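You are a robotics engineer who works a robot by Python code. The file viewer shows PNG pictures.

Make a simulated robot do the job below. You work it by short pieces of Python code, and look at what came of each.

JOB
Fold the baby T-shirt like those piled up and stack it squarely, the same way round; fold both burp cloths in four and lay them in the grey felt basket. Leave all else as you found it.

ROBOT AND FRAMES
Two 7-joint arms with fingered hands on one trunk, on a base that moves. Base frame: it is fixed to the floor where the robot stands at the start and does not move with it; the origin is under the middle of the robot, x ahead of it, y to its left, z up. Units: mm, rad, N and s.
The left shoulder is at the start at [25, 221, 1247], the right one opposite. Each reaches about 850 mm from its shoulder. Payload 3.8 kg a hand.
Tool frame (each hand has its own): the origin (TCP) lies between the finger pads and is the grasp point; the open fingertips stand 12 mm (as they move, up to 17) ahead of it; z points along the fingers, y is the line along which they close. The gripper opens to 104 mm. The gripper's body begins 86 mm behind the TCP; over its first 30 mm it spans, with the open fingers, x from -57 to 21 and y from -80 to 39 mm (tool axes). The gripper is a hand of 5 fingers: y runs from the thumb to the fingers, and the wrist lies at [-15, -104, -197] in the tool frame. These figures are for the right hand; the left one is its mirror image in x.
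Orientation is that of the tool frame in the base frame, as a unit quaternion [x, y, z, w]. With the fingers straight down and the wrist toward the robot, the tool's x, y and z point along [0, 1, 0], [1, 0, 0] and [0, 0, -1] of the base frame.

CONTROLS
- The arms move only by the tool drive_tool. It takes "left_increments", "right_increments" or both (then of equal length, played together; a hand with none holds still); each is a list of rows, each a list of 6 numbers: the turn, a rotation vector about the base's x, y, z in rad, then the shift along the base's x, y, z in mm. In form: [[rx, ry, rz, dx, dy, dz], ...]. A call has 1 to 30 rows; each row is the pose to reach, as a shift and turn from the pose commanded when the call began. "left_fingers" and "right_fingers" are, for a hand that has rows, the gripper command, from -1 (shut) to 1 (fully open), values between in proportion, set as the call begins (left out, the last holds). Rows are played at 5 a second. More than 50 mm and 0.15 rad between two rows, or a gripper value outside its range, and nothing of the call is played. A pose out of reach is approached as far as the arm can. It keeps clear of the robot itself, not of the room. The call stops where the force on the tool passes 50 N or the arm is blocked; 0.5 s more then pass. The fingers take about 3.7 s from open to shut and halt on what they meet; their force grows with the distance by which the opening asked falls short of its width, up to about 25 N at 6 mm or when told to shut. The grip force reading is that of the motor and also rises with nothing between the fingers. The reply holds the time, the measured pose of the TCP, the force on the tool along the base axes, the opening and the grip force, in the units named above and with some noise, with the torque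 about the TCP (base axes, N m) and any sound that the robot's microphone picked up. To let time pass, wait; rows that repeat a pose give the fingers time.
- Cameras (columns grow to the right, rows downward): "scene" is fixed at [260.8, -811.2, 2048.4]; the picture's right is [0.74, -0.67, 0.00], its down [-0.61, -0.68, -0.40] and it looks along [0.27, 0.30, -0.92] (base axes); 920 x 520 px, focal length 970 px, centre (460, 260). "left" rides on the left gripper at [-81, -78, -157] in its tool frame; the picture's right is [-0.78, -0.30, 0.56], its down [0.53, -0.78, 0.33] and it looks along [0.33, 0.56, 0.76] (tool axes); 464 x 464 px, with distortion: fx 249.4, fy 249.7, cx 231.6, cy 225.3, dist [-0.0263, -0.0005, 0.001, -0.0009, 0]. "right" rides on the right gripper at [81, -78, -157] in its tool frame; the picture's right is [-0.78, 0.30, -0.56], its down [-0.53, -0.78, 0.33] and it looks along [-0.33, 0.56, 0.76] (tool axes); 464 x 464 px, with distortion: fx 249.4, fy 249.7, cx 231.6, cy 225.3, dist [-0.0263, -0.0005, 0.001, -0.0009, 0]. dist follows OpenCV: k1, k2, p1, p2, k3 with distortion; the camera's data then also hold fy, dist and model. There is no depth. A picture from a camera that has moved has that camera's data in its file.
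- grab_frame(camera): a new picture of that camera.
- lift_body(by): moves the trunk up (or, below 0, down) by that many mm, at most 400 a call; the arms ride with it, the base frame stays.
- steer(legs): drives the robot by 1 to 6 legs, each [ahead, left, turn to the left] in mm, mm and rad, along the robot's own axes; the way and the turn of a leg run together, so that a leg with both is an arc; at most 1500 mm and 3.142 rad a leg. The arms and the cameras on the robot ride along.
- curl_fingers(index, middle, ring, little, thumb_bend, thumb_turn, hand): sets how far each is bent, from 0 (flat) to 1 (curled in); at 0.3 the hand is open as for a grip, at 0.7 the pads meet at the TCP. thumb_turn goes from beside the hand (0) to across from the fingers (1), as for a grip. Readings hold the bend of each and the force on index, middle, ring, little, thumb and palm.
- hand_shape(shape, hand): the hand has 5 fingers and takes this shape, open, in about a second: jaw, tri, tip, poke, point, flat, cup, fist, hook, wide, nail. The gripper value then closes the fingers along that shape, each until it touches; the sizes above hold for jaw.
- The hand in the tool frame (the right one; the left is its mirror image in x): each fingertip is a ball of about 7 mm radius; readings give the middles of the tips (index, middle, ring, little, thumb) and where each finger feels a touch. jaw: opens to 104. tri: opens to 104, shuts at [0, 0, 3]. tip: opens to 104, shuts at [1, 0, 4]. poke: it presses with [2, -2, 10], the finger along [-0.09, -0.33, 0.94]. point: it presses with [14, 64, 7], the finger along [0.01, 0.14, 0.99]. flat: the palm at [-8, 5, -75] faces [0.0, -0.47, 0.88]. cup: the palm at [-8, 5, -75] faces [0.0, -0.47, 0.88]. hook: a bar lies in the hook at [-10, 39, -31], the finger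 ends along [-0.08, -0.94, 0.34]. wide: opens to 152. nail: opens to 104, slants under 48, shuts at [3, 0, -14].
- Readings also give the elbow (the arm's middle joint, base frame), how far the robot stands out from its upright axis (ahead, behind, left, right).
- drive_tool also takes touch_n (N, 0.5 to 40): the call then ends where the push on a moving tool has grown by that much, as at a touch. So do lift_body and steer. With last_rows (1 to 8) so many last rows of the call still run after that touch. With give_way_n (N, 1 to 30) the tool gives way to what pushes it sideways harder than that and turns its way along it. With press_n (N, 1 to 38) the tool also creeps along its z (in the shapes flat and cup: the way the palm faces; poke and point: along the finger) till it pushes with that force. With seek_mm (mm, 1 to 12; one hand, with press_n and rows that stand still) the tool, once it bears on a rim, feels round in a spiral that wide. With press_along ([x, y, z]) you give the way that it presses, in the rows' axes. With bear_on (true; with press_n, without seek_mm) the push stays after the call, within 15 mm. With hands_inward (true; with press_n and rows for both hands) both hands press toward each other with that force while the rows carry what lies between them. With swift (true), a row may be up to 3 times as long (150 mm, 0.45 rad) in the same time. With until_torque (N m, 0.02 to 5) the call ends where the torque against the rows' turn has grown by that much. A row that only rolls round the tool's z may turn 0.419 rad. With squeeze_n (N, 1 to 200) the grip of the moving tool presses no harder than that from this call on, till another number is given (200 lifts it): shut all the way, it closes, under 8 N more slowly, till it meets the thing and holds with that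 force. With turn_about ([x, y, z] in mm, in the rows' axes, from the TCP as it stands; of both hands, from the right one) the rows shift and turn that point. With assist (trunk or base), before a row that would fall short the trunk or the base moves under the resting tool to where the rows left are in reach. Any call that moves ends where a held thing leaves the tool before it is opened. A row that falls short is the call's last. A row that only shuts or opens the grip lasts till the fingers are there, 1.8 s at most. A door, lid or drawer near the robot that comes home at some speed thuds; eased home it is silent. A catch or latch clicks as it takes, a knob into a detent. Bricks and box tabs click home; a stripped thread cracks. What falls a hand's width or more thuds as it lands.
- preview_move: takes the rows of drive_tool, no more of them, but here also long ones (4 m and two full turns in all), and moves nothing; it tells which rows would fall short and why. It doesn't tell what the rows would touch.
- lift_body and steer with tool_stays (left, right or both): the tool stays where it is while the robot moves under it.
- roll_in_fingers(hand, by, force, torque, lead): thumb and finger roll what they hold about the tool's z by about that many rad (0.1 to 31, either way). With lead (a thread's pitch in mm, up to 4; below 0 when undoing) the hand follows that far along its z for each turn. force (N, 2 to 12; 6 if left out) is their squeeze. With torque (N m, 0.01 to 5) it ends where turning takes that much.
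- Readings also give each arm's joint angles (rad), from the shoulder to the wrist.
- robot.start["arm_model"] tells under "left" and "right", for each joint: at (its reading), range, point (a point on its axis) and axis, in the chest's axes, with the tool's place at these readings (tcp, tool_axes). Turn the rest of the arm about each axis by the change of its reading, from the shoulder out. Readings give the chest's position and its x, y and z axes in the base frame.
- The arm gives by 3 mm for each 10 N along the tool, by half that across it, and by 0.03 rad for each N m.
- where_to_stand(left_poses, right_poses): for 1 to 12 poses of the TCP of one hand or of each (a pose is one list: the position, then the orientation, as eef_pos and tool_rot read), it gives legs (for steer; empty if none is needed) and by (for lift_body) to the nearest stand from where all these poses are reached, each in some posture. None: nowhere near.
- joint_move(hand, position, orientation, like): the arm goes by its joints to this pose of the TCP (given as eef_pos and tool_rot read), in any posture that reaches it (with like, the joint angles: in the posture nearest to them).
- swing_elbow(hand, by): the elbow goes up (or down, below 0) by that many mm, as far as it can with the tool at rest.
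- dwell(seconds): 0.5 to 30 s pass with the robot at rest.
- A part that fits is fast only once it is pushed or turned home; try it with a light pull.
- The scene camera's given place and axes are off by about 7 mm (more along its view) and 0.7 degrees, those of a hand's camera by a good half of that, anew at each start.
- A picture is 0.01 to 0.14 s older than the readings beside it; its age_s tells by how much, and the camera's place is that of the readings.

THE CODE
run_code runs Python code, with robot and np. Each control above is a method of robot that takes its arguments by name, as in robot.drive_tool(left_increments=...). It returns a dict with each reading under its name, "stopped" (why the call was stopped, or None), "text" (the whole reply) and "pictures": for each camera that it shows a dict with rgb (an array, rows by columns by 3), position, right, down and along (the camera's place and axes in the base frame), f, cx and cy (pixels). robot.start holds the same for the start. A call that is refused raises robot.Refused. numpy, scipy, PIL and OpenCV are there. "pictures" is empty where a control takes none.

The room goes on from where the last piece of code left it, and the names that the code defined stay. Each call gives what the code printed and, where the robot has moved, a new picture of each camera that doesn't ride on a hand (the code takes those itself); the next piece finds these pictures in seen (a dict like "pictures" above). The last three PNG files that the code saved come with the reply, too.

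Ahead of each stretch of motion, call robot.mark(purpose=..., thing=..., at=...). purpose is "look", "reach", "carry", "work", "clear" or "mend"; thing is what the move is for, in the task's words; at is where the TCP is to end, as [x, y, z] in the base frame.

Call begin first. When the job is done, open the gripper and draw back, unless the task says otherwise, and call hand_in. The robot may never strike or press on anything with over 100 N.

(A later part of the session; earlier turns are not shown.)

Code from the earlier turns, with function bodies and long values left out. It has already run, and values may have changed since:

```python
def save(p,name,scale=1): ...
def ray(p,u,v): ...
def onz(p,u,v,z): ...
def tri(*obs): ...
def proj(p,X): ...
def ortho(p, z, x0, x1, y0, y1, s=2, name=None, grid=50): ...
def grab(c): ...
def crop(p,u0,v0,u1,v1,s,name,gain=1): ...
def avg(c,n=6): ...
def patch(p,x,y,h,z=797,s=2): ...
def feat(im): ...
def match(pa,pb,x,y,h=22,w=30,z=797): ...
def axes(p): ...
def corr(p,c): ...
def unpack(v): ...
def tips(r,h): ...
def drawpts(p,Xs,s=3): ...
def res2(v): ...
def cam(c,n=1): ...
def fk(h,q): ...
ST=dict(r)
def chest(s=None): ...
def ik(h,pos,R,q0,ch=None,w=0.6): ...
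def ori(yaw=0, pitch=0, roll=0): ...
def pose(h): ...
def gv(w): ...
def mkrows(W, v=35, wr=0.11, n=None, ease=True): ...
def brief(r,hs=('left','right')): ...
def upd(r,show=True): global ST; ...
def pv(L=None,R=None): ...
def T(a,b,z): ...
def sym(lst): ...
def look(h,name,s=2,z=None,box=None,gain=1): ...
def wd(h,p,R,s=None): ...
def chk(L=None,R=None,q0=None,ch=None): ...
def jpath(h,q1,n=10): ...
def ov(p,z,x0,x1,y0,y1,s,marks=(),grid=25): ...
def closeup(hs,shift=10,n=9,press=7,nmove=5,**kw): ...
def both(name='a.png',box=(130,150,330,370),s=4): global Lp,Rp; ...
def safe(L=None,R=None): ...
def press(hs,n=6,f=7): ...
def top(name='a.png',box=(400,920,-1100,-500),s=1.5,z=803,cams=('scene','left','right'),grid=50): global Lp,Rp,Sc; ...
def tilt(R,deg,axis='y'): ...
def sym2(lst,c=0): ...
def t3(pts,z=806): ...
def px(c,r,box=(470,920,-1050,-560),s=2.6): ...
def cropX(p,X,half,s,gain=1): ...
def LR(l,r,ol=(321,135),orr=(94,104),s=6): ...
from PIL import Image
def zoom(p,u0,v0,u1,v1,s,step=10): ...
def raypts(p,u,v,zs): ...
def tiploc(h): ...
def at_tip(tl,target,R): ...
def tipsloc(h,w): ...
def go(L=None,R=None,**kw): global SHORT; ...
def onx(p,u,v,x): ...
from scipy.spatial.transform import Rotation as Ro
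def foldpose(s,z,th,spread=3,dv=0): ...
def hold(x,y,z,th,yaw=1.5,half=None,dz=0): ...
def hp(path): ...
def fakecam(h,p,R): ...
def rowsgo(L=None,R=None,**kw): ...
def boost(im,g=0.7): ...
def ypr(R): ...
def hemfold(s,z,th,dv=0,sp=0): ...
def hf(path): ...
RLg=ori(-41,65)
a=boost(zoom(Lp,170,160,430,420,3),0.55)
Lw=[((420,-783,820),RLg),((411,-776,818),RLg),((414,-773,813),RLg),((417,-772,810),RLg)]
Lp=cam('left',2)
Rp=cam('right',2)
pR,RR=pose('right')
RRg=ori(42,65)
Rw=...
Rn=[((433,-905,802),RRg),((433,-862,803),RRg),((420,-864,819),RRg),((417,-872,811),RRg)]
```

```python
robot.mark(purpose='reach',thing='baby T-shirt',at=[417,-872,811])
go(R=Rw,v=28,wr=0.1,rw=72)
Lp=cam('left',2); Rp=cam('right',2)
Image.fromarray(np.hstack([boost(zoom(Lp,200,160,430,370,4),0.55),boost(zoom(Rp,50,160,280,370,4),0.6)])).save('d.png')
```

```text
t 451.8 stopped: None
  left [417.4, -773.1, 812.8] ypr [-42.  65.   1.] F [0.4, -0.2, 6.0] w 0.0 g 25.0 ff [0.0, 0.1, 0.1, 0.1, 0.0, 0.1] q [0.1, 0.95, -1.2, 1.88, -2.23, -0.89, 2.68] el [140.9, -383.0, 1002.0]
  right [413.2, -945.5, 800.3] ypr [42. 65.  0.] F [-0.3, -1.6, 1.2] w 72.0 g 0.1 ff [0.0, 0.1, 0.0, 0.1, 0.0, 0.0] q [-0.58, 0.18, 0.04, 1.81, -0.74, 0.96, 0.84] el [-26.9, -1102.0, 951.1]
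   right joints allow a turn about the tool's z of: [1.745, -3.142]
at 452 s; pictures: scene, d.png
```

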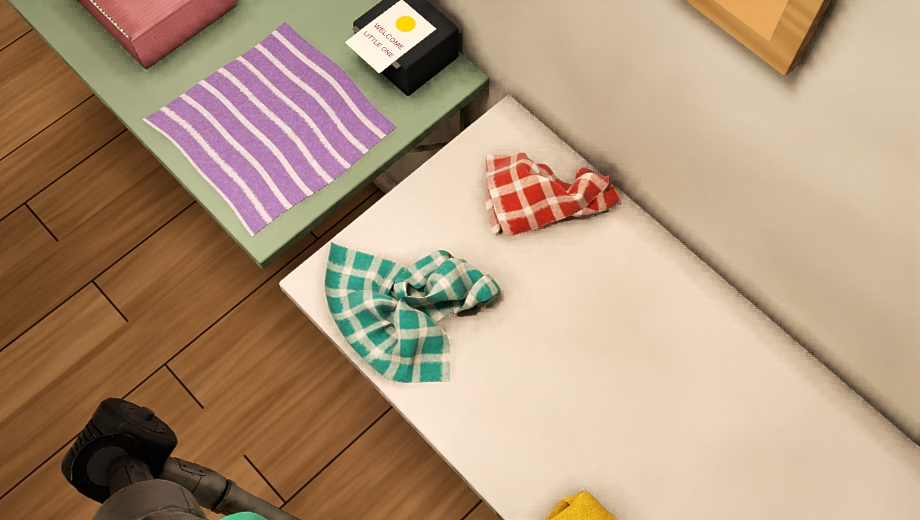

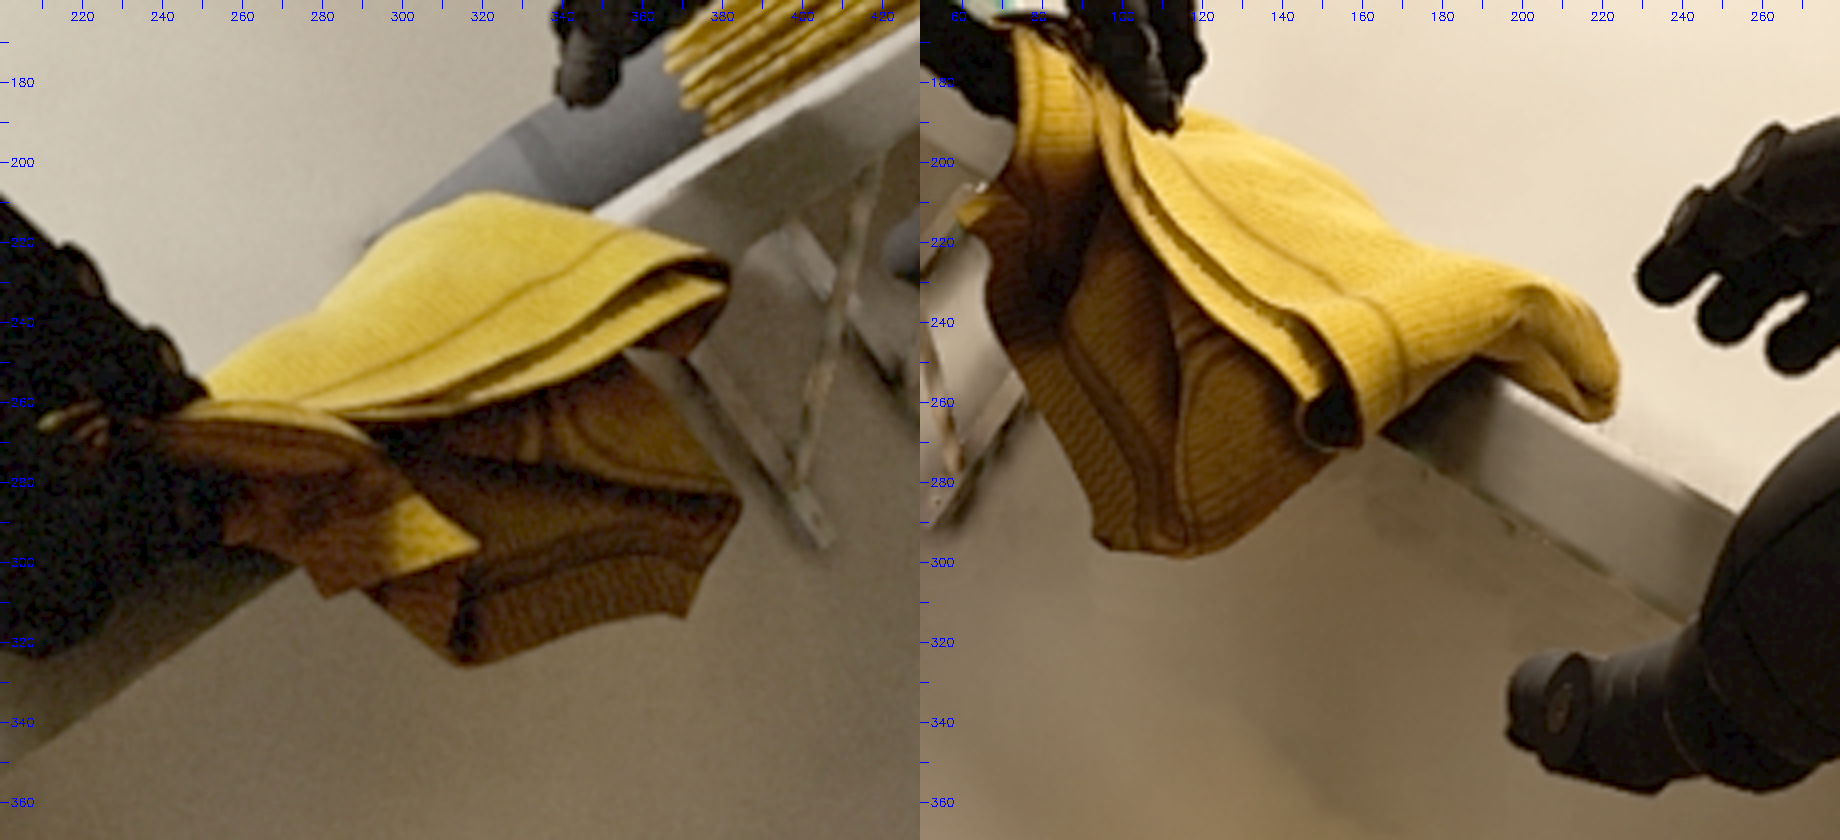

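```python
b=tri((Lp,385,286),(Rp,118,298)); h=tri((Lp,381,229),(Rp,158,268)); print(b,h,np.round(onx(Rp,160,272,425)),np.round(onx(Rp,140,286,418)))
Rw=[((434,-905,802),RRg),((434,-860,803),RRg)]
assert safe(R=Rw)
go(R=Rw,v=16,show=False); assert not SHORT
Rp=cam('right',2); a=boost(zoom(Rp,90,170,300,380,4),0.6)
Image.fromarray(a).save('d.png'); print(np.round(tips(ST,'right')))
```

```text
(array([ 411.1, -874.9,  739.6]), [0.0, 0.0]) (array([ 401.4, -898. ,  779. ]), [1.4, 1.4]) [ 425. -887.  773.] [ 418. -882.  756.]
[[ 445. -841.  840.]
 [ 457. -853.  840.]
 [ 466. -869.  841.]
 [ 467. -887.  846.]
 [ 422. -870.  761.]]
at 455 s; pictures: scene, d.png
```

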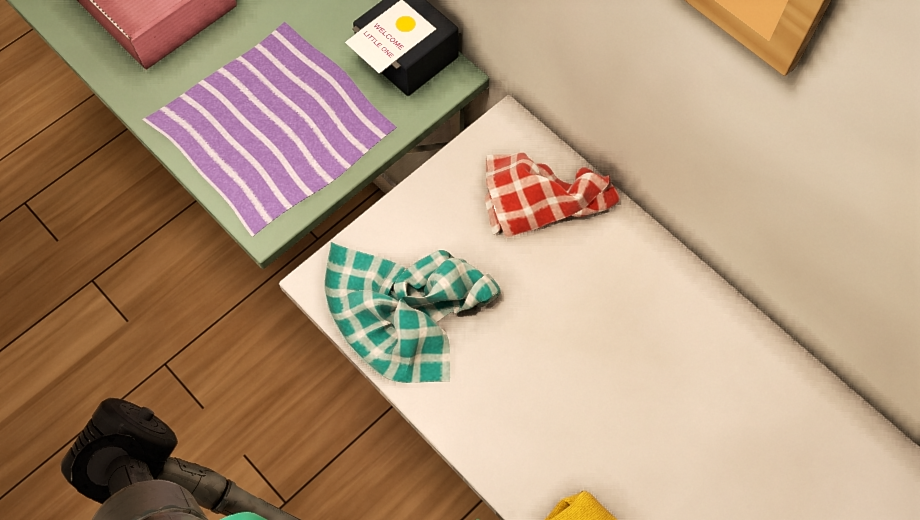

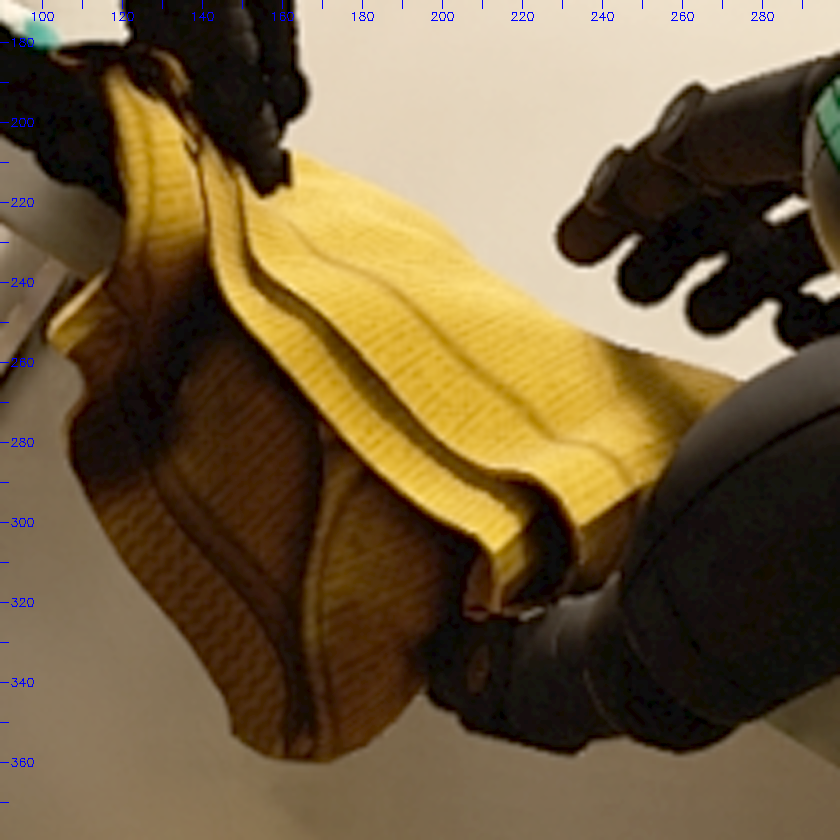

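```python
Lp=cam('left',3); Rp=cam('right',3)
Image.fromarray(np.hstack([boost(zoom(Lp,280,190,430,340,6),0.45),boost(zoom(Rp,120,240,270,390,6),0.4)])).save('d.png')
print(np.array(proj(Rp,[411,-875,740])).ravel(),np.array(proj(Lp,tips(ST,'right')[4])).ravel())
```

```text
[187.4535 370.9223] [357.7166 268.363 ]
at 455 s; pictures: d.png
```

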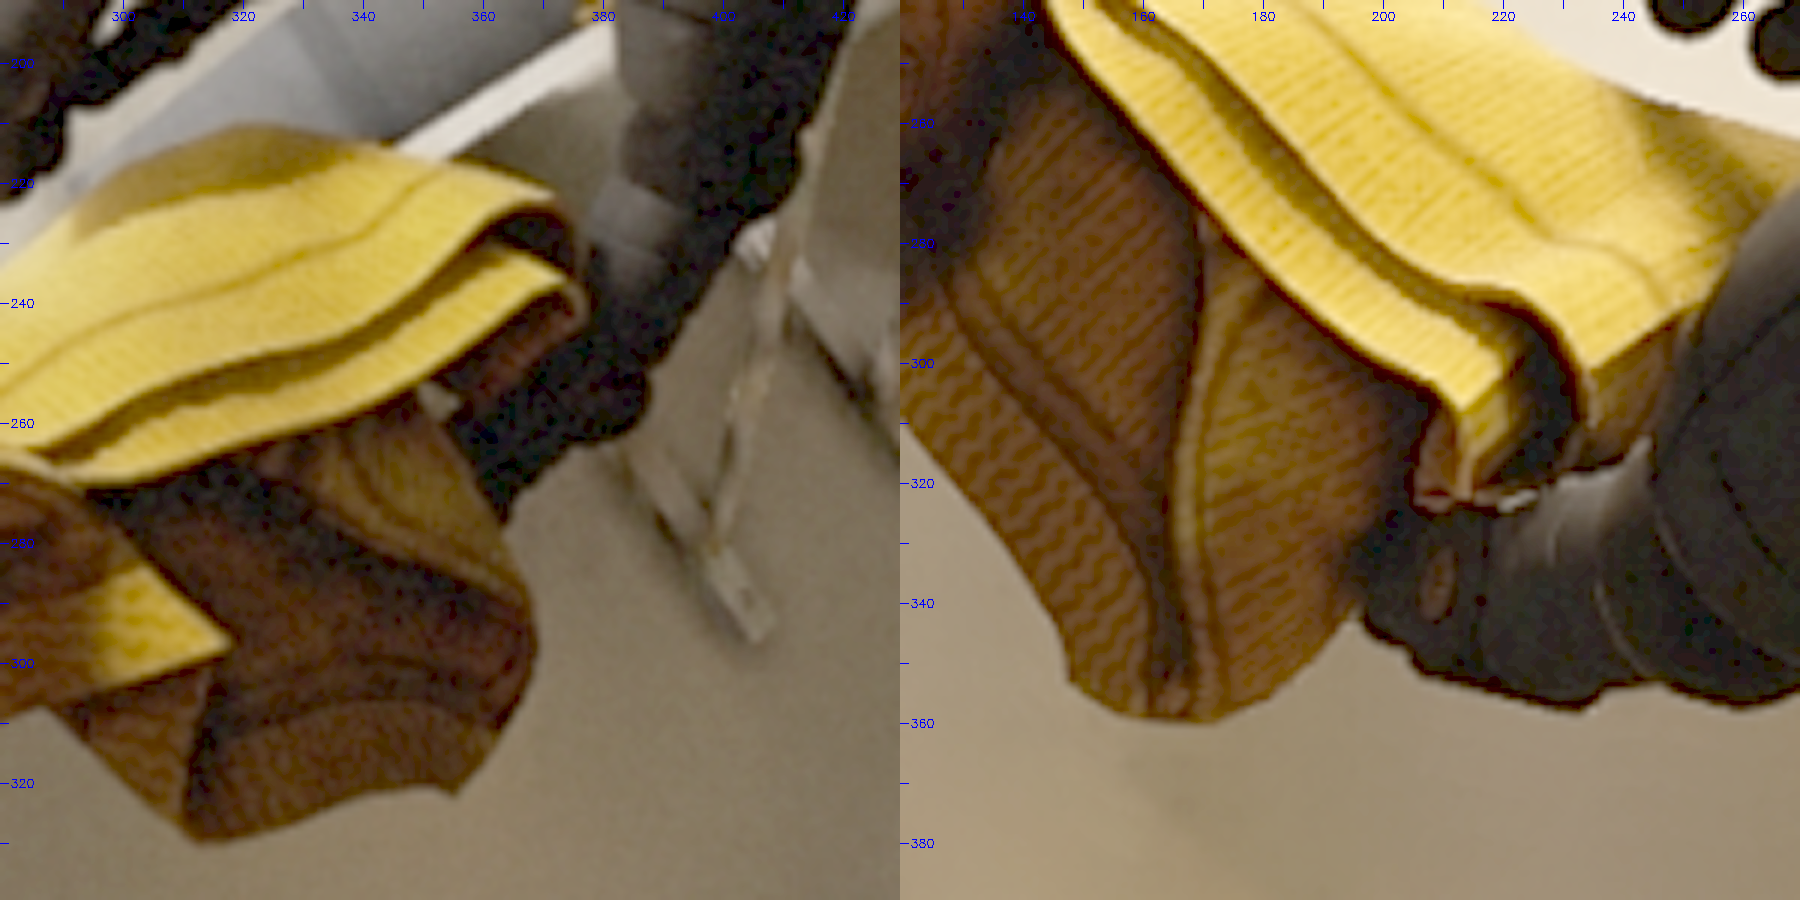

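```python
off=np.array([13.9,12.5,45.9])
Rw=[(np.array(t)+off,RRg) for t in [(434,-882,757),(440,-876,756),(440,-856,756),(419,-856,757)]]
assert safe(R=Rw)
go(R=Rw,v=11,rw=84,touch_n=4,show=False)
Lp=cam('left',3); Rp=cam('right',3)
Image.fromarray(np.hstack([boost(zoom(Lp,280,190,430,340,6),0.45),boost(zoom(Rp,120,240,270,390,6),0.4)])).save('d.png'); print(np.round(tips(ST,'right')))
```

```text
[[ 447. -823.  846.]
 [ 458. -835.  846.]
 [ 467. -850.  848.]
 [ 466. -870.  852.]
 [ 420. -856.  757.]]
at 458 s; pictures: scene, d.png
```

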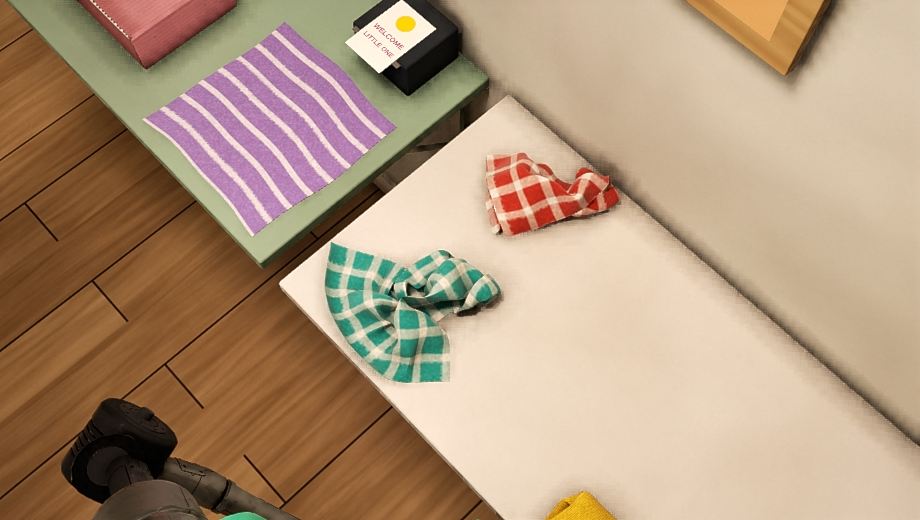

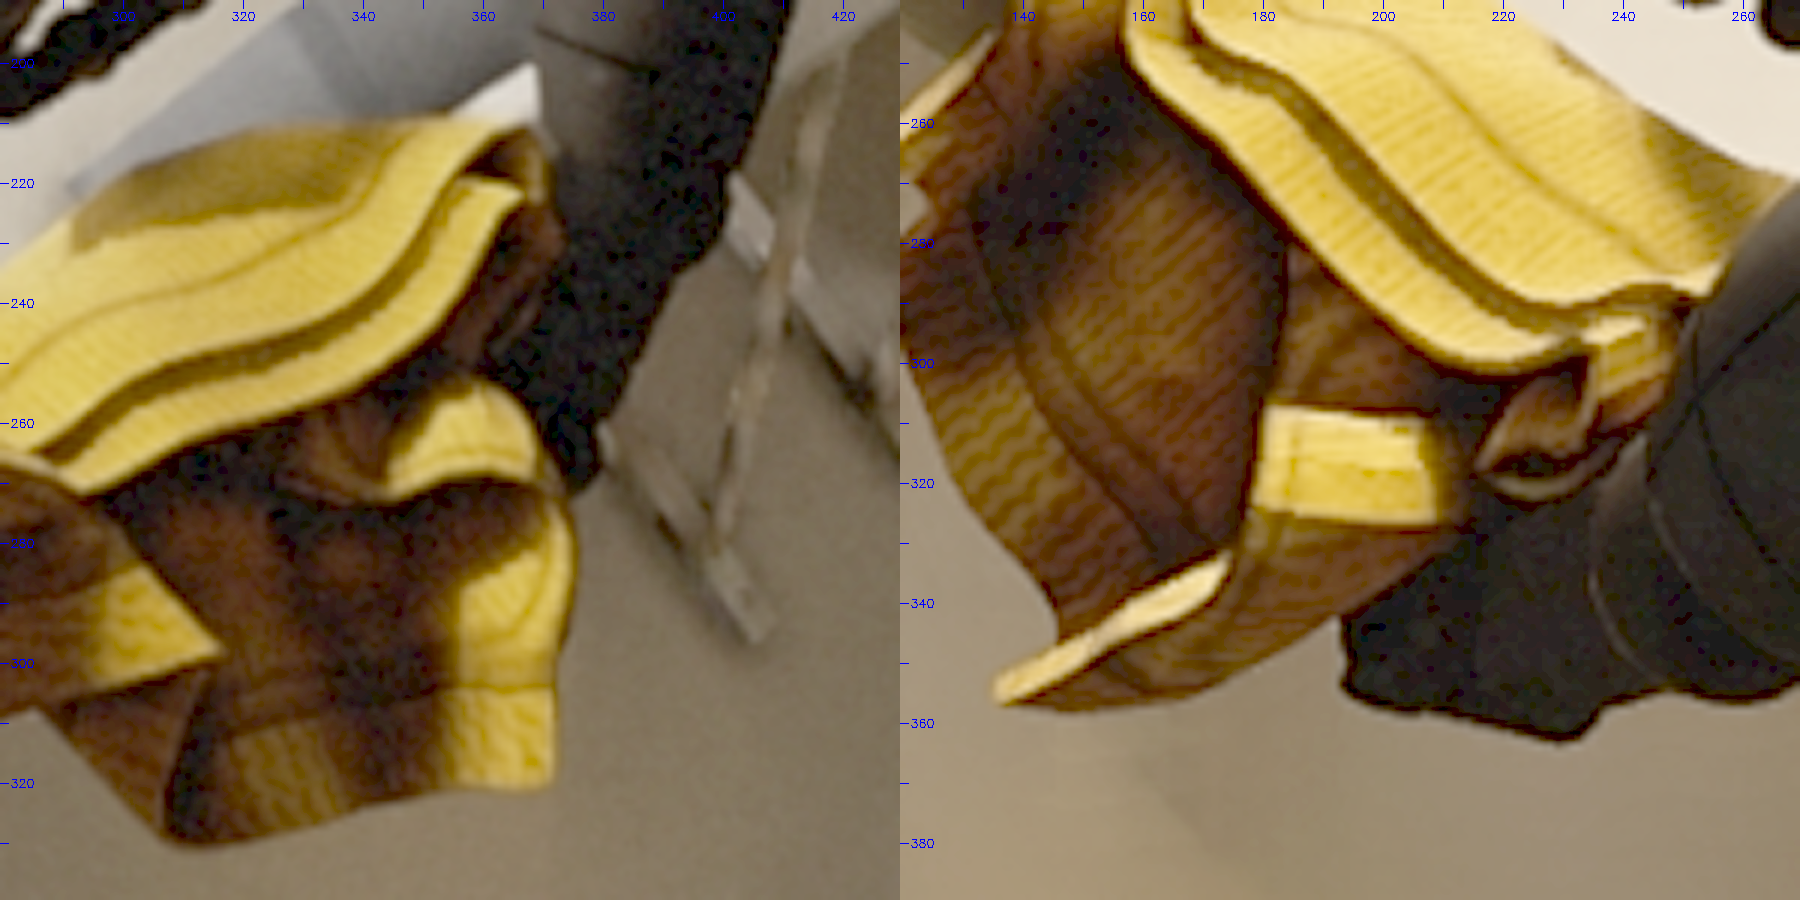

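```python
print(pose('left'), pose('right'))
a=robot.grab_frame(camera='left'); b=robot.grab_frame(camera='right')
print(a.keys())
Lp=a['pictures']['left']; Rp=b['pictures']['right']
im=np.concatenate([Lp['rgb'],Rp['rgb']],1)
Image.fromarray(im).resize((1856,928),Image.LANCZOS).save('c2_a.png')
```

```text
(array([ 417.4, -773. ,  812.8]), Rotation.from_matrix(array([[ 0.6573,  0.3101,  0.6869],
                            [ 0.7536, -0.2776, -0.5958],
                            [ 0.0059,  0.9093, -0.4162]]))) (array([ 433. , -843.6,  803.5]), Rotation.from_matrix(array([[-0.6658,  0.3158,  0.6761],
                            [ 0.7461,  0.2892,  0.5997],
                            [-0.0062,  0.9037, -0.4282]])))
dict_keys(['stopped', 'text', 'taken', 'pictures'])
at 458 s; pictures: c2_a.png
```

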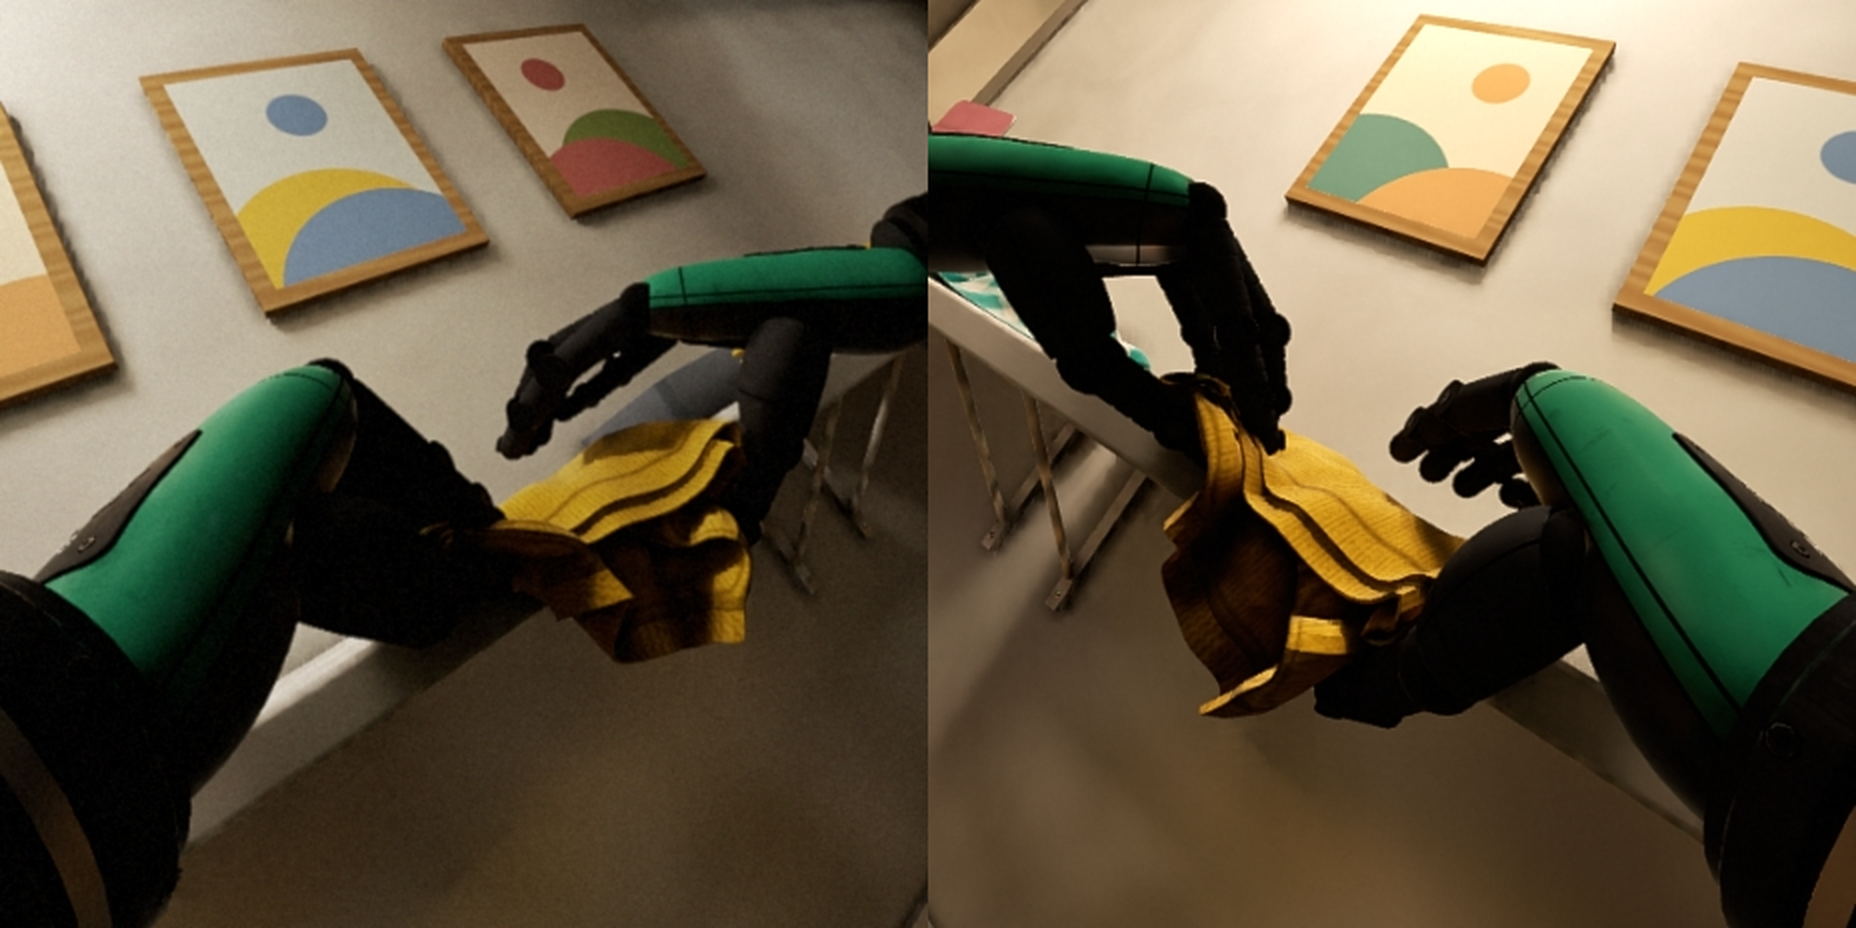

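```python
print(ST['text'])
RRg=ori(42,65)
print(safe(R=[((422,-852,822),RRg),((412,-860,819),RRg),((415,-866,814),RRg),((417,-869,812),RRg)]))
```

```text
time: 457.6
left_eef_pos: [417.4, -773.0, 812.8]
left_tool_rot: [0.767, 0.347, 0.226, 0.491]
left_ft_force: [0.6, -0.1, 6.1]
left_moment: [-0.09, -0.37, -0.28]
left_width: 0.0
left_grasp_force: 25.0
left_shape: jaw
left_bend: [0.68, 0.69, 0.71, 0.72, 0.68, 1.0]
left_finger forces: [0.1, 0.1, 0.0, 0.0, 0.0, 0.0]
left_fingertips: [[-6.9, 5.5, 5.0], [13.5, 6.0, 6.1], [27.2, 2.8, 1.3], [41.9, 1.7, -12.8], [-0.6, -13.4, 4.1]]
left_joint angles: [0.103, 0.951, -1.201, 1.878, -2.231, -0.888, 2.677]
left_elbow: [140.9, -383.0, 1002.0]
right_eef_pos: [433.0, -843.6, 803.5]
right_tool_rot: [0.344, 0.772, 0.487, 0.221]
right_ft_force: [0.0, -2.0, 1.0]
right_moment: [-0.13, 0.1, 0.19]
right_width: 83.7
right_grasp_force: 0.1
right_shape: jaw
right_bend: [0.38, 0.38, 0.38, 0.4, 0.38, 0.99]
right_finger forces: [0.1, 0.1, 0.0, 0.1, 0.1, 0.0]
right_fingertips: [[5.9, 49.3, 3.9], [-11.1, 48.8, 3.9], [-27.3, 48.7, 0.0], [-41.9, 47.1, -13.9], [0.1, -49.5, 3.6]]
right_joint angles: [-0.476, 0.229, -0.288, 1.817, -0.579, 0.675, 0.574]
right_elbow: [-1.0, -1105.0, 937.0]
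right joints allow a turn about the tool's z of: [0.175, -3.142]
trunk travel left (down, up): [-269.0, 188.0]
robot x, y, heading: [93.2, -828.4, 0.003]
stands out: [390.0, 360.0, 520.0, 340.0]
chest position: [88.6, -826.0, 1197.2]
chest axes: [[0.9957, 0.0008, -0.0929], [-0.0008, 1.0, 0.0002], [0.0929, -0.0001, 0.9957]]
True
at 458 s; pictures: scene
```

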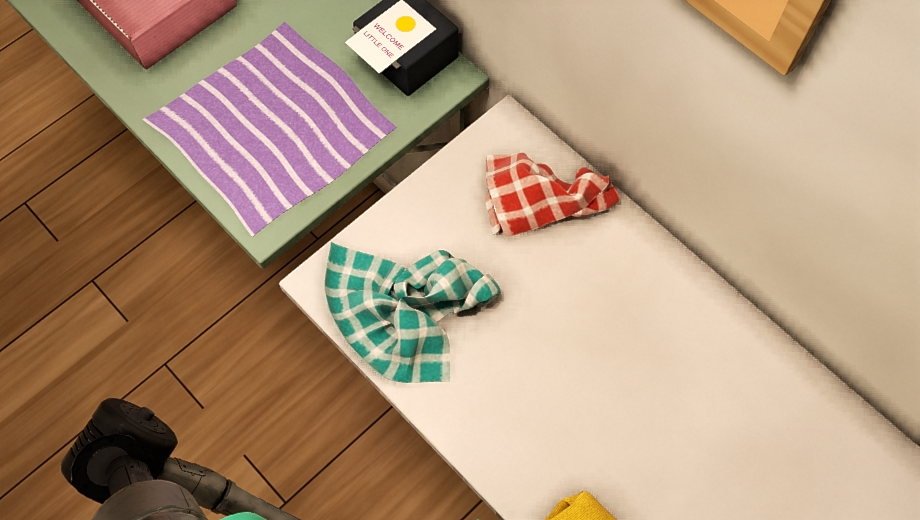

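```python
robot.mark(purpose='reach',thing='baby T-shirt',at=[417,-869,812])
go(R=[((422,-852,822),RRg),((412,-860,819),RRg),((415,-866,814),RRg),((417,-869,812),RRg)],n=13,hold=4,rw=0)
print(tiploc('right').round(1)); print(tips(ST,'right').round())
Lp,Rp=cam('left',2),cam('right',2)
im=np.concatenate([boost(Lp['rgb'],0.7),boost(Rp['rgb'],0.7)],1)
Image.fromarray(im).resize((1856,928),Image.LANCZOS).save('c2_b.png')
```

```text
t 461.5 stopped: None
  left [417.3, -773.0, 812.8] ypr [-42.  65.   1.] F [0.6, -0.4, 6.1] w 0.0 g 24.9 ff [0.1, 0.0, 0.0, 0.1, 0.0, 0.0] q [0.1, 0.95, -1.2, 1.88, -2.23, -0.89, 2.68] el [140.9, -383.0, 1002.0]
  right [416.9, -868.9, 812.5] ypr [42. 65. -0.] F [-0.7, -1.0, 4.8] w 0.0 g 25.0 ff [0.1, 0.1, 0.1, 0.0, 0.0, 0.0] q [-0.55, 0.28, -0.24, 1.88, -0.54, 0.72, 0.59] el [-17.3, -1121.0, 950.0]
   right joints allow a turn about the tool's z of: [0.349, -3.142]
[[  7.5   5.1   4.3]
 [-11.7   7.3   5.3]
 [-27.9   1.7   0.6]
 [-42.7   1.5 -11.8]
 [  0.5 -10.7   3.7]]
[[ 416. -859.  815.]
 [ 431. -872.  817.]
 [ 436. -889.  814.]
 [ 438. -907.  819.]
 [ 416. -869.  801.]]
at 462 s; pictures: scene, c2_b.png
```

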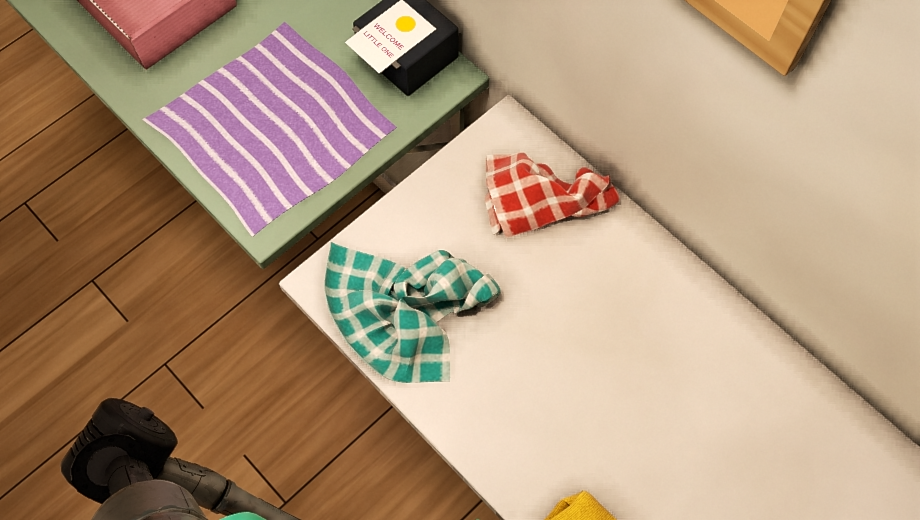

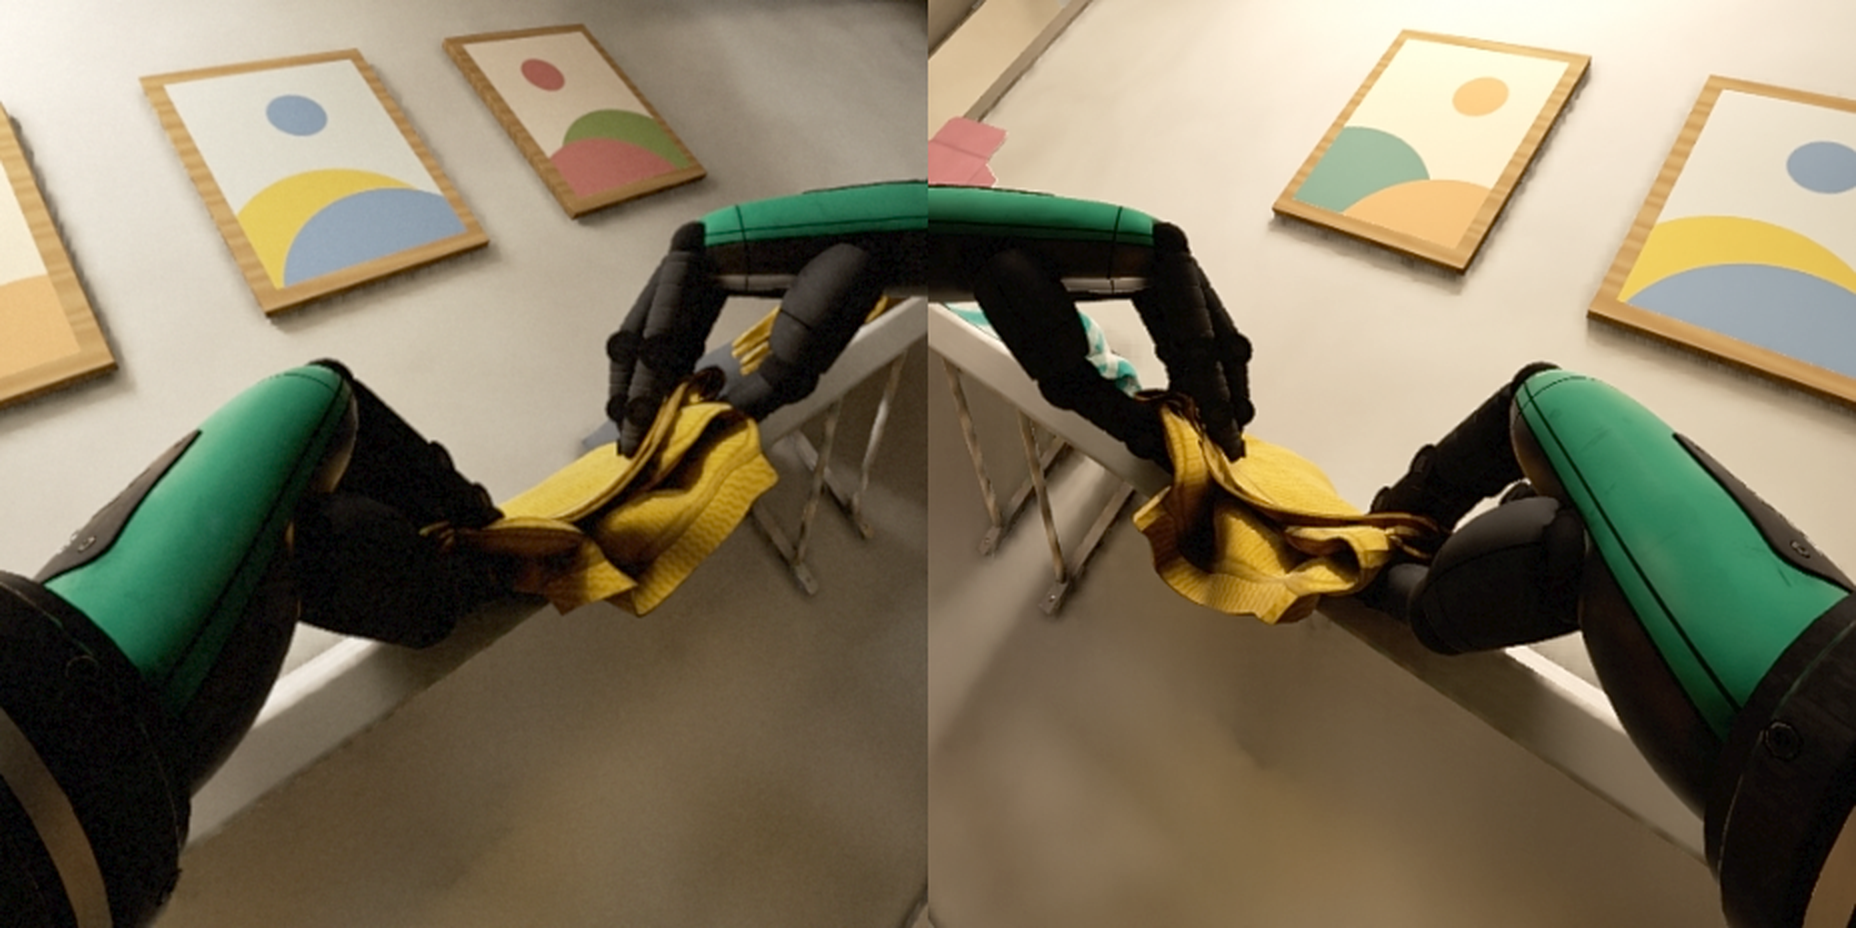

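```python
pL0,RL0=pose('left'); pR0,RR0=pose('right')
HALF=(pL0[1]-pR0[1])/2; print(HALF)
def hp(x,y,z,th,half=None,yaw=0):
    half=HALF if half is None else half
    Q=Ro.from_euler('z',yaw,degrees=True)*Ro.from_euler('y',th,degrees=True)
    v=Ro.from_euler('z',yaw,degrees=True).apply([0,1,0]); c=np.array([x,y,z],float)
    return (c+v*half,Q*RL0),(c-v*half,Q*RR0)
def LR(ws):
    a=[hp(*w) for w in ws]
    return dict(L=[x[0] for x in a],R=[x[1] for x in a])
yc=(pL0[1]+pR0[1])/2
ws=[(420,yc,835,5),(440,yc,880,18),(485,yc,920,40),(515,yc,960,58),(510,yc,1010,70)]
pv(**LR(ws)); chk(**LR(ws))
print('lay')
ws2=ws+[(480,yc,985,75),(520,yc,955,90),(555,yc,915,105),(575,yc,885,120),(580,yc,880,135)]
pv(**LR(ws2)); _=chk(**LR(ws2))
```

```text
47.94999999999999
every row is in reach
left fingertips at the last pose, as now bent (base frame): [[512.0, -782.0, 1007.0], [518.0, -767.0, 994.0], [519.0, -753.0, 990.0], [523.0, -734.0, 991.0], [497.0, -771.0, 1004.0]]
right fingertips at the last pose, as now bent (base frame): [[512.0, -859.0, 1009.0], [519.0, -873.0, 998.0], [518.0, -888.0, 991.0], [524.0, -907.0, 991.0], [499.0, -869.0, 1006.0]]
l [ 420. -773.  835.] d 382 [ 0.36  1.06 -1.47  2.02 -1.96 -0.89  2.56] 0.0 [ 175. -365. 1032.]
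l [ 440. -773.  880.] d 319 [ 0.34  1.19 -1.28  2.26 -1.57 -0.62  2.44] 0.0 [ 169. -345. 1064.]
l [ 485. -773.  920.] d 292 [ 0.67  1.24 -1.24  2.36 -0.35 -0.39  1.82] 0.0 [ 201. -337. 1098.]
l [ 515. -773.  960.] d 312 [ 0.99  1.2  -1.23  2.29  0.81 -0.51  1.16] 0.0 [ 238. -343. 1119.]
l [ 510. -773. 1010.] d 319 [ 1.08  1.16 -1.09  2.26  1.27 -0.77  1.02] 0.0 [ 253. -348. 1128.]
r [ 420. -869.  835.] d 383 [-0.54  0.47 -0.33  2.01 -0.29  0.51  0.5 ] 0.0 [   -5. -1171.   964.]
r [ 440. -869.  880.] d 321 [-0.46  0.68 -0.37  2.26 -0.11  0.1   0.63] 0.0 [   29. -1222.   980.]
r [ 485. -869.  920.] d 294 [-0.01  0.92 -0.51  2.36  0.39 -0.42  0.79] 0.0 [  135. -1271.  1005.]
r [ 515. -869.  960.] d 314 [ 0.37  0.91 -0.56  2.28  0.89 -0.79  0.79] 0.0 [  206. -1268.  1017.]
r [ 510. -869. 1010.] d 320 [ 0.65  0.94 -0.61  2.26  1.16 -1.01  0.92] 0.0 [  248. -1272.  1048.]
lay
every row is in reach
left fingertips at the last pose, as now bent (base frame): [[581.0, -782.0, 875.0], [571.0, -767.0, 864.0], [568.0, -753.0, 862.0], [571.0, -734.0, 858.0], [571.0, -771.0, 887.0]]
right fingertips at the last pose, as now bent (base frame): [[582.0, -859.0, 877.0], [573.0, -873.0, 866.0], [567.0, -888.0, 864.0], [570.0, -907.0, 859.0], [572.0, -869.0, 888.0]]
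l [ 420. -773.  835.] d 382 [ 0.36  1.06 -1.47  2.02 -1.96 -0.89  2.56] 0.0 [ 175. -365. 1032.]
l [ 440. -773.  880.] d 319 [ 0.34  1.19 -1.28  2.26 -1.57 -0.62  2.44] 0.0 [ 169. -345. 1064.]
l [ 485. -773.  920.] d 292 [ 0.67  1.24 -1.24  2.36 -0.35 -0.39  1.82] 0.0 [ 201. -337. 1098.]
l [ 515. -773.  960.] d 312 [ 0.99  1.2  -1.23  2.29  0.81 -0.51  1.16] 0.0 [ 238. -343. 1119.]
l [ 510. -773. 1010.] d 319 [ 1.08  1.16 -1.09  2.26  1.27 -0.77  1.02] 0.0 [ 253. -348. 1128.]
l [ 480. -773.  985.] d 305 [ 0.98  1.19 -1.06  2.32  1.26 -0.78  1.05] 0.0 [ 241. -344. 1121.]
l [ 520. -773.  955.] d 388 [ 0.99  0.98 -1.04  1.99  1.51 -0.97  0.9 ] 0.0 [ 281. -376. 1091.]
l [ 555. -773.  915.] d 472 [ 1.02  0.77 -1.06  1.62  1.67 -1.16  0.78] 0.0 [ 318. -420. 1068.]
l [ 575. -773.  885.] d 541 [ 1.07  0.58 -1.09  1.23  1.79 -1.35  0.71] 0.0 [ 350. -467. 1060.]
l [ 580. -773.  880.] d 587 [ 1.14  0.41 -1.15  0.87  1.91 -1.55  0.69] 0.0 [ 376. -514. 1066.]
r [ 420. -869.  835.] d 383 [-0.54  0.47 -0.33  2.01 -0.29  0.51  0.5 ] 0.0 [   -5. -1171.   964.]
r [ 440. -869.  880.] d 321 [-0.46  0.68 -0.37  2.26 -0.11  0.1   0.63] 0.0 [   29. -1222.   980.]
r [ 485. -869.  920.] d 294 [-0.01  0.92 -0.51  2.36  0.39 -0.42  0.79] 0.0 [  135. -1271.  1005.]
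r [ 515. -869.  960.] d 314 [ 0.37  0.91 -0.56  2.28  0.89 -0.79  0.79] 0.0 [  206. -1268.  1017.]
r [ 510. -869. 1010.] d 320 [ 0.65  0.94 -0.61  2.26  1.16 -1.01  0.92] 0.0 [  248. -1272.  1048.]
r [ 480. -869.  985.] d 306 [ 0.63  1.02 -0.69  2.31  1.18 -0.96  0.99] 0.0 [  234. -1286.  1060.]
r [ 520. -869.  955.] d 389 [ 0.81  0.88 -0.83  1.99  1.41 -1.09  0.9 ] 0.0 [  277. -1257.  1054.]
r [ 555. -869.  915.] d 472 [ 0.94  0.72 -0.96  1.62  1.6  -1.2   0.81] 0.0 [  316. -1221.  1051.]
r [ 575. -869.  885.] d 541 [ 1.04  0.55 -1.05  1.23  1.76 -1.35  0.73] 0.0 [  350. -1178.  1053.]
r [ 580. -869.  880.] d 587 [ 1.13  0.4  -1.13  0.88  1.9  -1.54  0.71] 0.0 [  376. -1134.  1063.]
at 462 s; pictures: scene
```

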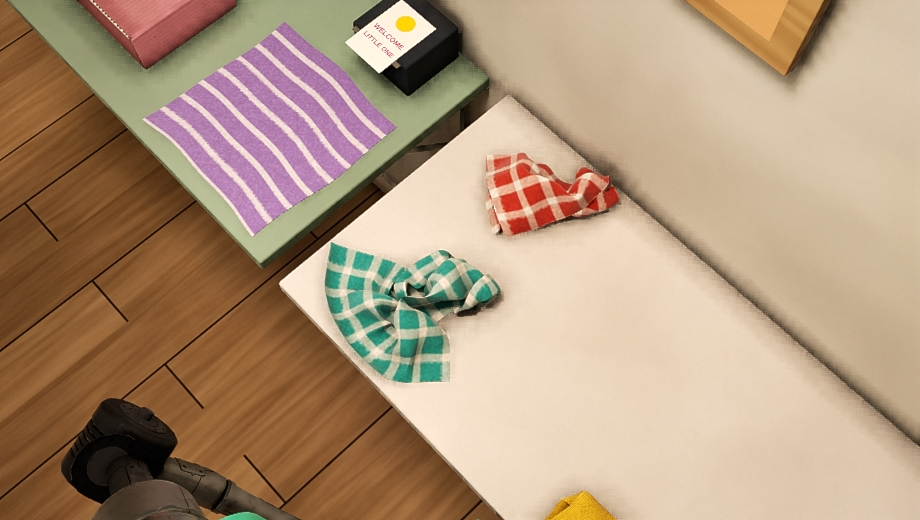

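```python
robot.mark(purpose='carry',thing='baby T-shirt',at=[510,-821,1008])
ws=[(420,yc,835,5),(442,yc,878,19),(487,yc,918,42),(515,yc,960,62),(510,yc,1008,80)]
if safe(**LR(ws)):
    go(**LR(ws),n=18)
Lp,Rp=cam('left',2),cam('right',2)
im=np.concatenate([boost(Lp['rgb'],0.7),boost(Rp['rgb'],0.7)],1)
Image.fromarray(im).resize((1856,928),Image.LANCZOS).save('c2_c.png')
```

```text
t 465.7 stopped: None
  left [510.0, -771.9, 1004.9] ypr [-16.  -9. -41.] F [0.3, -1.4, -0.6] w 0.0 g 25.4 ff [0.0, 0.1, 0.0, 0.0, 0.1, 0.1] q [1.44, 1.14, -1.44, 2.17, 1.53, -0.77, 1.0] el [275.1, -351.0, 1163.8]
  right [510.1, -868.6, 1006.7] ypr [16. -9. 42.] F [-0.4, 1.1, -1.5] w 0.0 g 25.4 ff [0.1, 0.1, 0.1, 0.0, 0.0, 0.0] q [0.97, 1.03, -0.92, 2.17, 1.39, -0.96, 1.0] el [273.0, -1285.0, 1097.1]
   left joints allow a turn about the tool's z of: [3.491, -2.793] | right joints allow a turn about the tool's z of: [2.793, -3.491]
at 466 s; pictures: scene, c2_c.png
```

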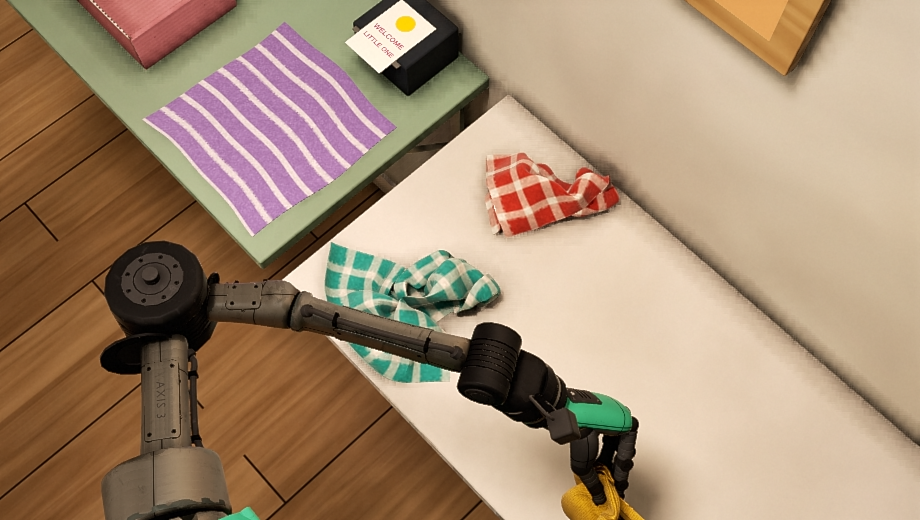

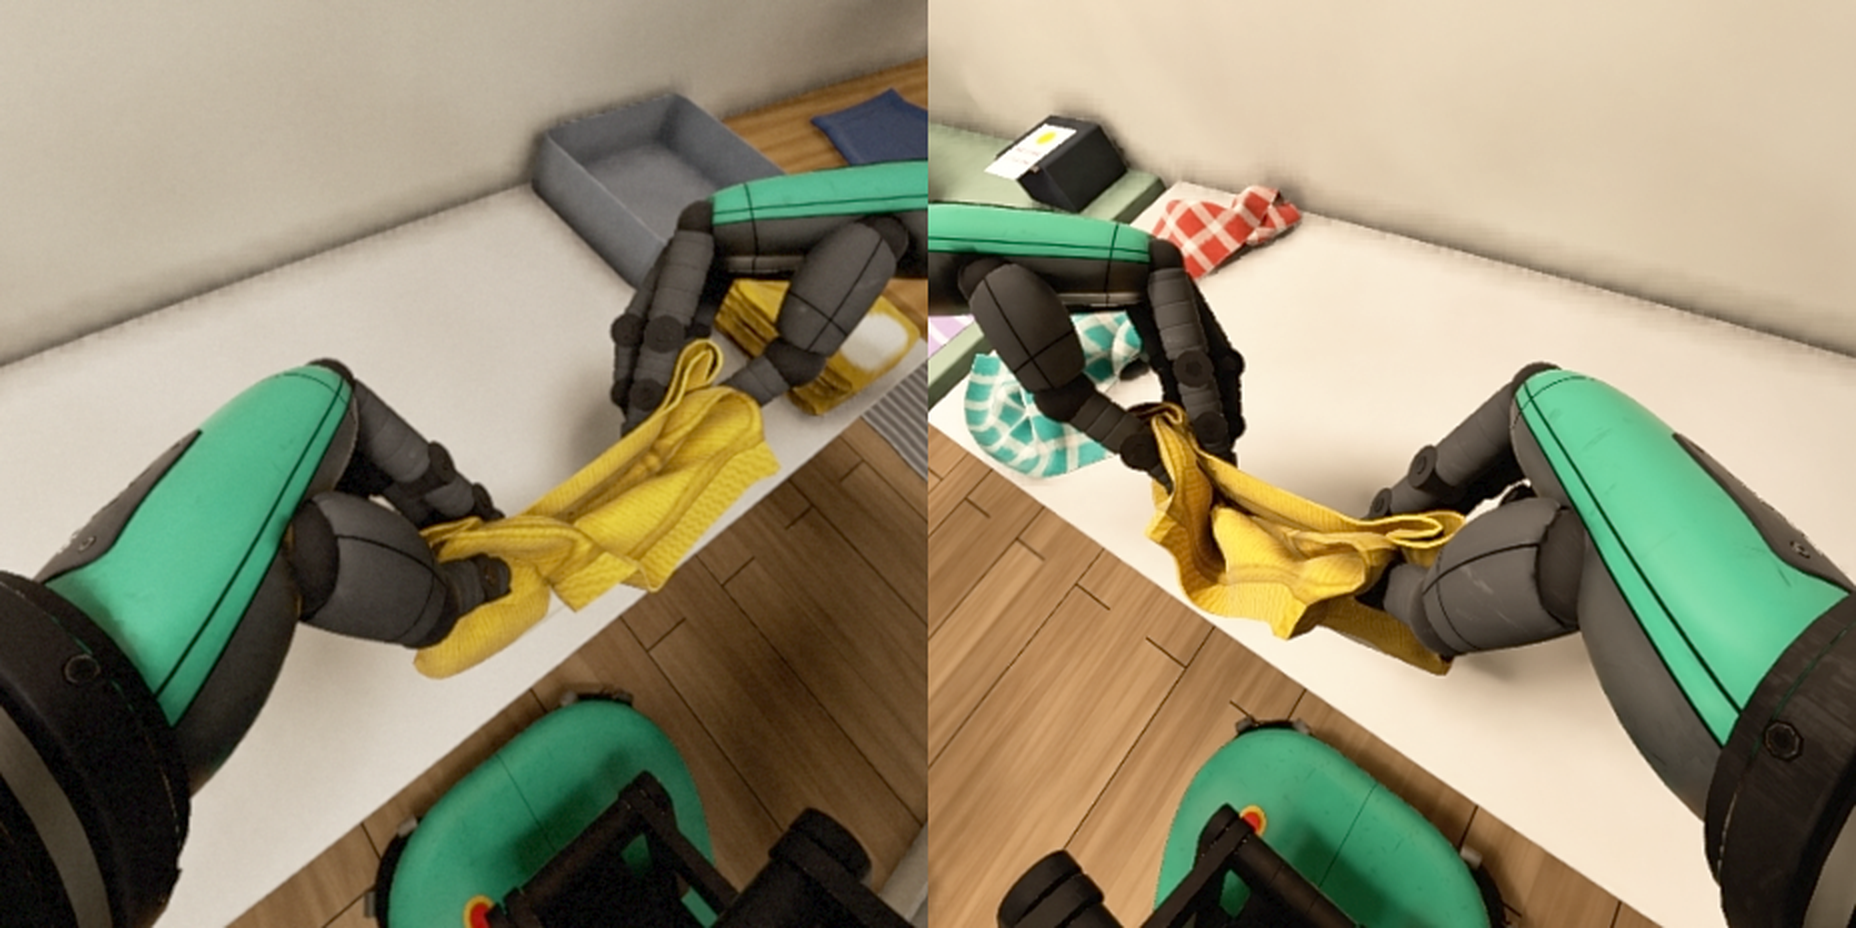

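```python
robot.mark(purpose='carry',thing='baby T-shirt',at=[520,-1275,1006])
upd(robot.steer(legs=[[8,-452,0]]))
print(ST['robot x, y, heading'])
Lp,Rp=cam('left',3),cam('right',3)
Image.fromarray(zoom(dict(Lp,rgb=boost(Lp['rgb'],0.8)),140,130,440,400,4)).save('c2_d1.png')
Image.fromarray(zoom(dict(Rp,rgb=boost(Rp['rgb'],0.8)),30,130,330,400,4)).save('c2_d2.png')
```

```text
t 468.9 stopped: None
  left [518.7, -1235.8, 1004.0] ypr [-16.  -9. -41.] F [0.3, -1.4, -0.7] w 0.0 g 25.1 ff [0.1, 0.0, 0.0, 0.0, 0.0, 0.1] q [1.44, 1.14, -1.44, 2.17, 1.53, -0.76, 0.99] el [283.1, -814.9, 1164.1]
  right [517.8, -1332.1, 1006.0] ypr [16. -9. 42.] F [-0.3, 0.9, -1.2] w 0.0 g 24.4 ff [0.0, 0.1, 0.0, 0.1, 0.0, 0.1] q [0.97, 1.03, -0.92, 2.17, 1.39, -0.96, 1.0] el [280.2, -1749.1, 1097.0]
[101.8, -1290.3, 0.004]
at 469 s; pictures: scene, c2_d1.png, c2_d2.png
```

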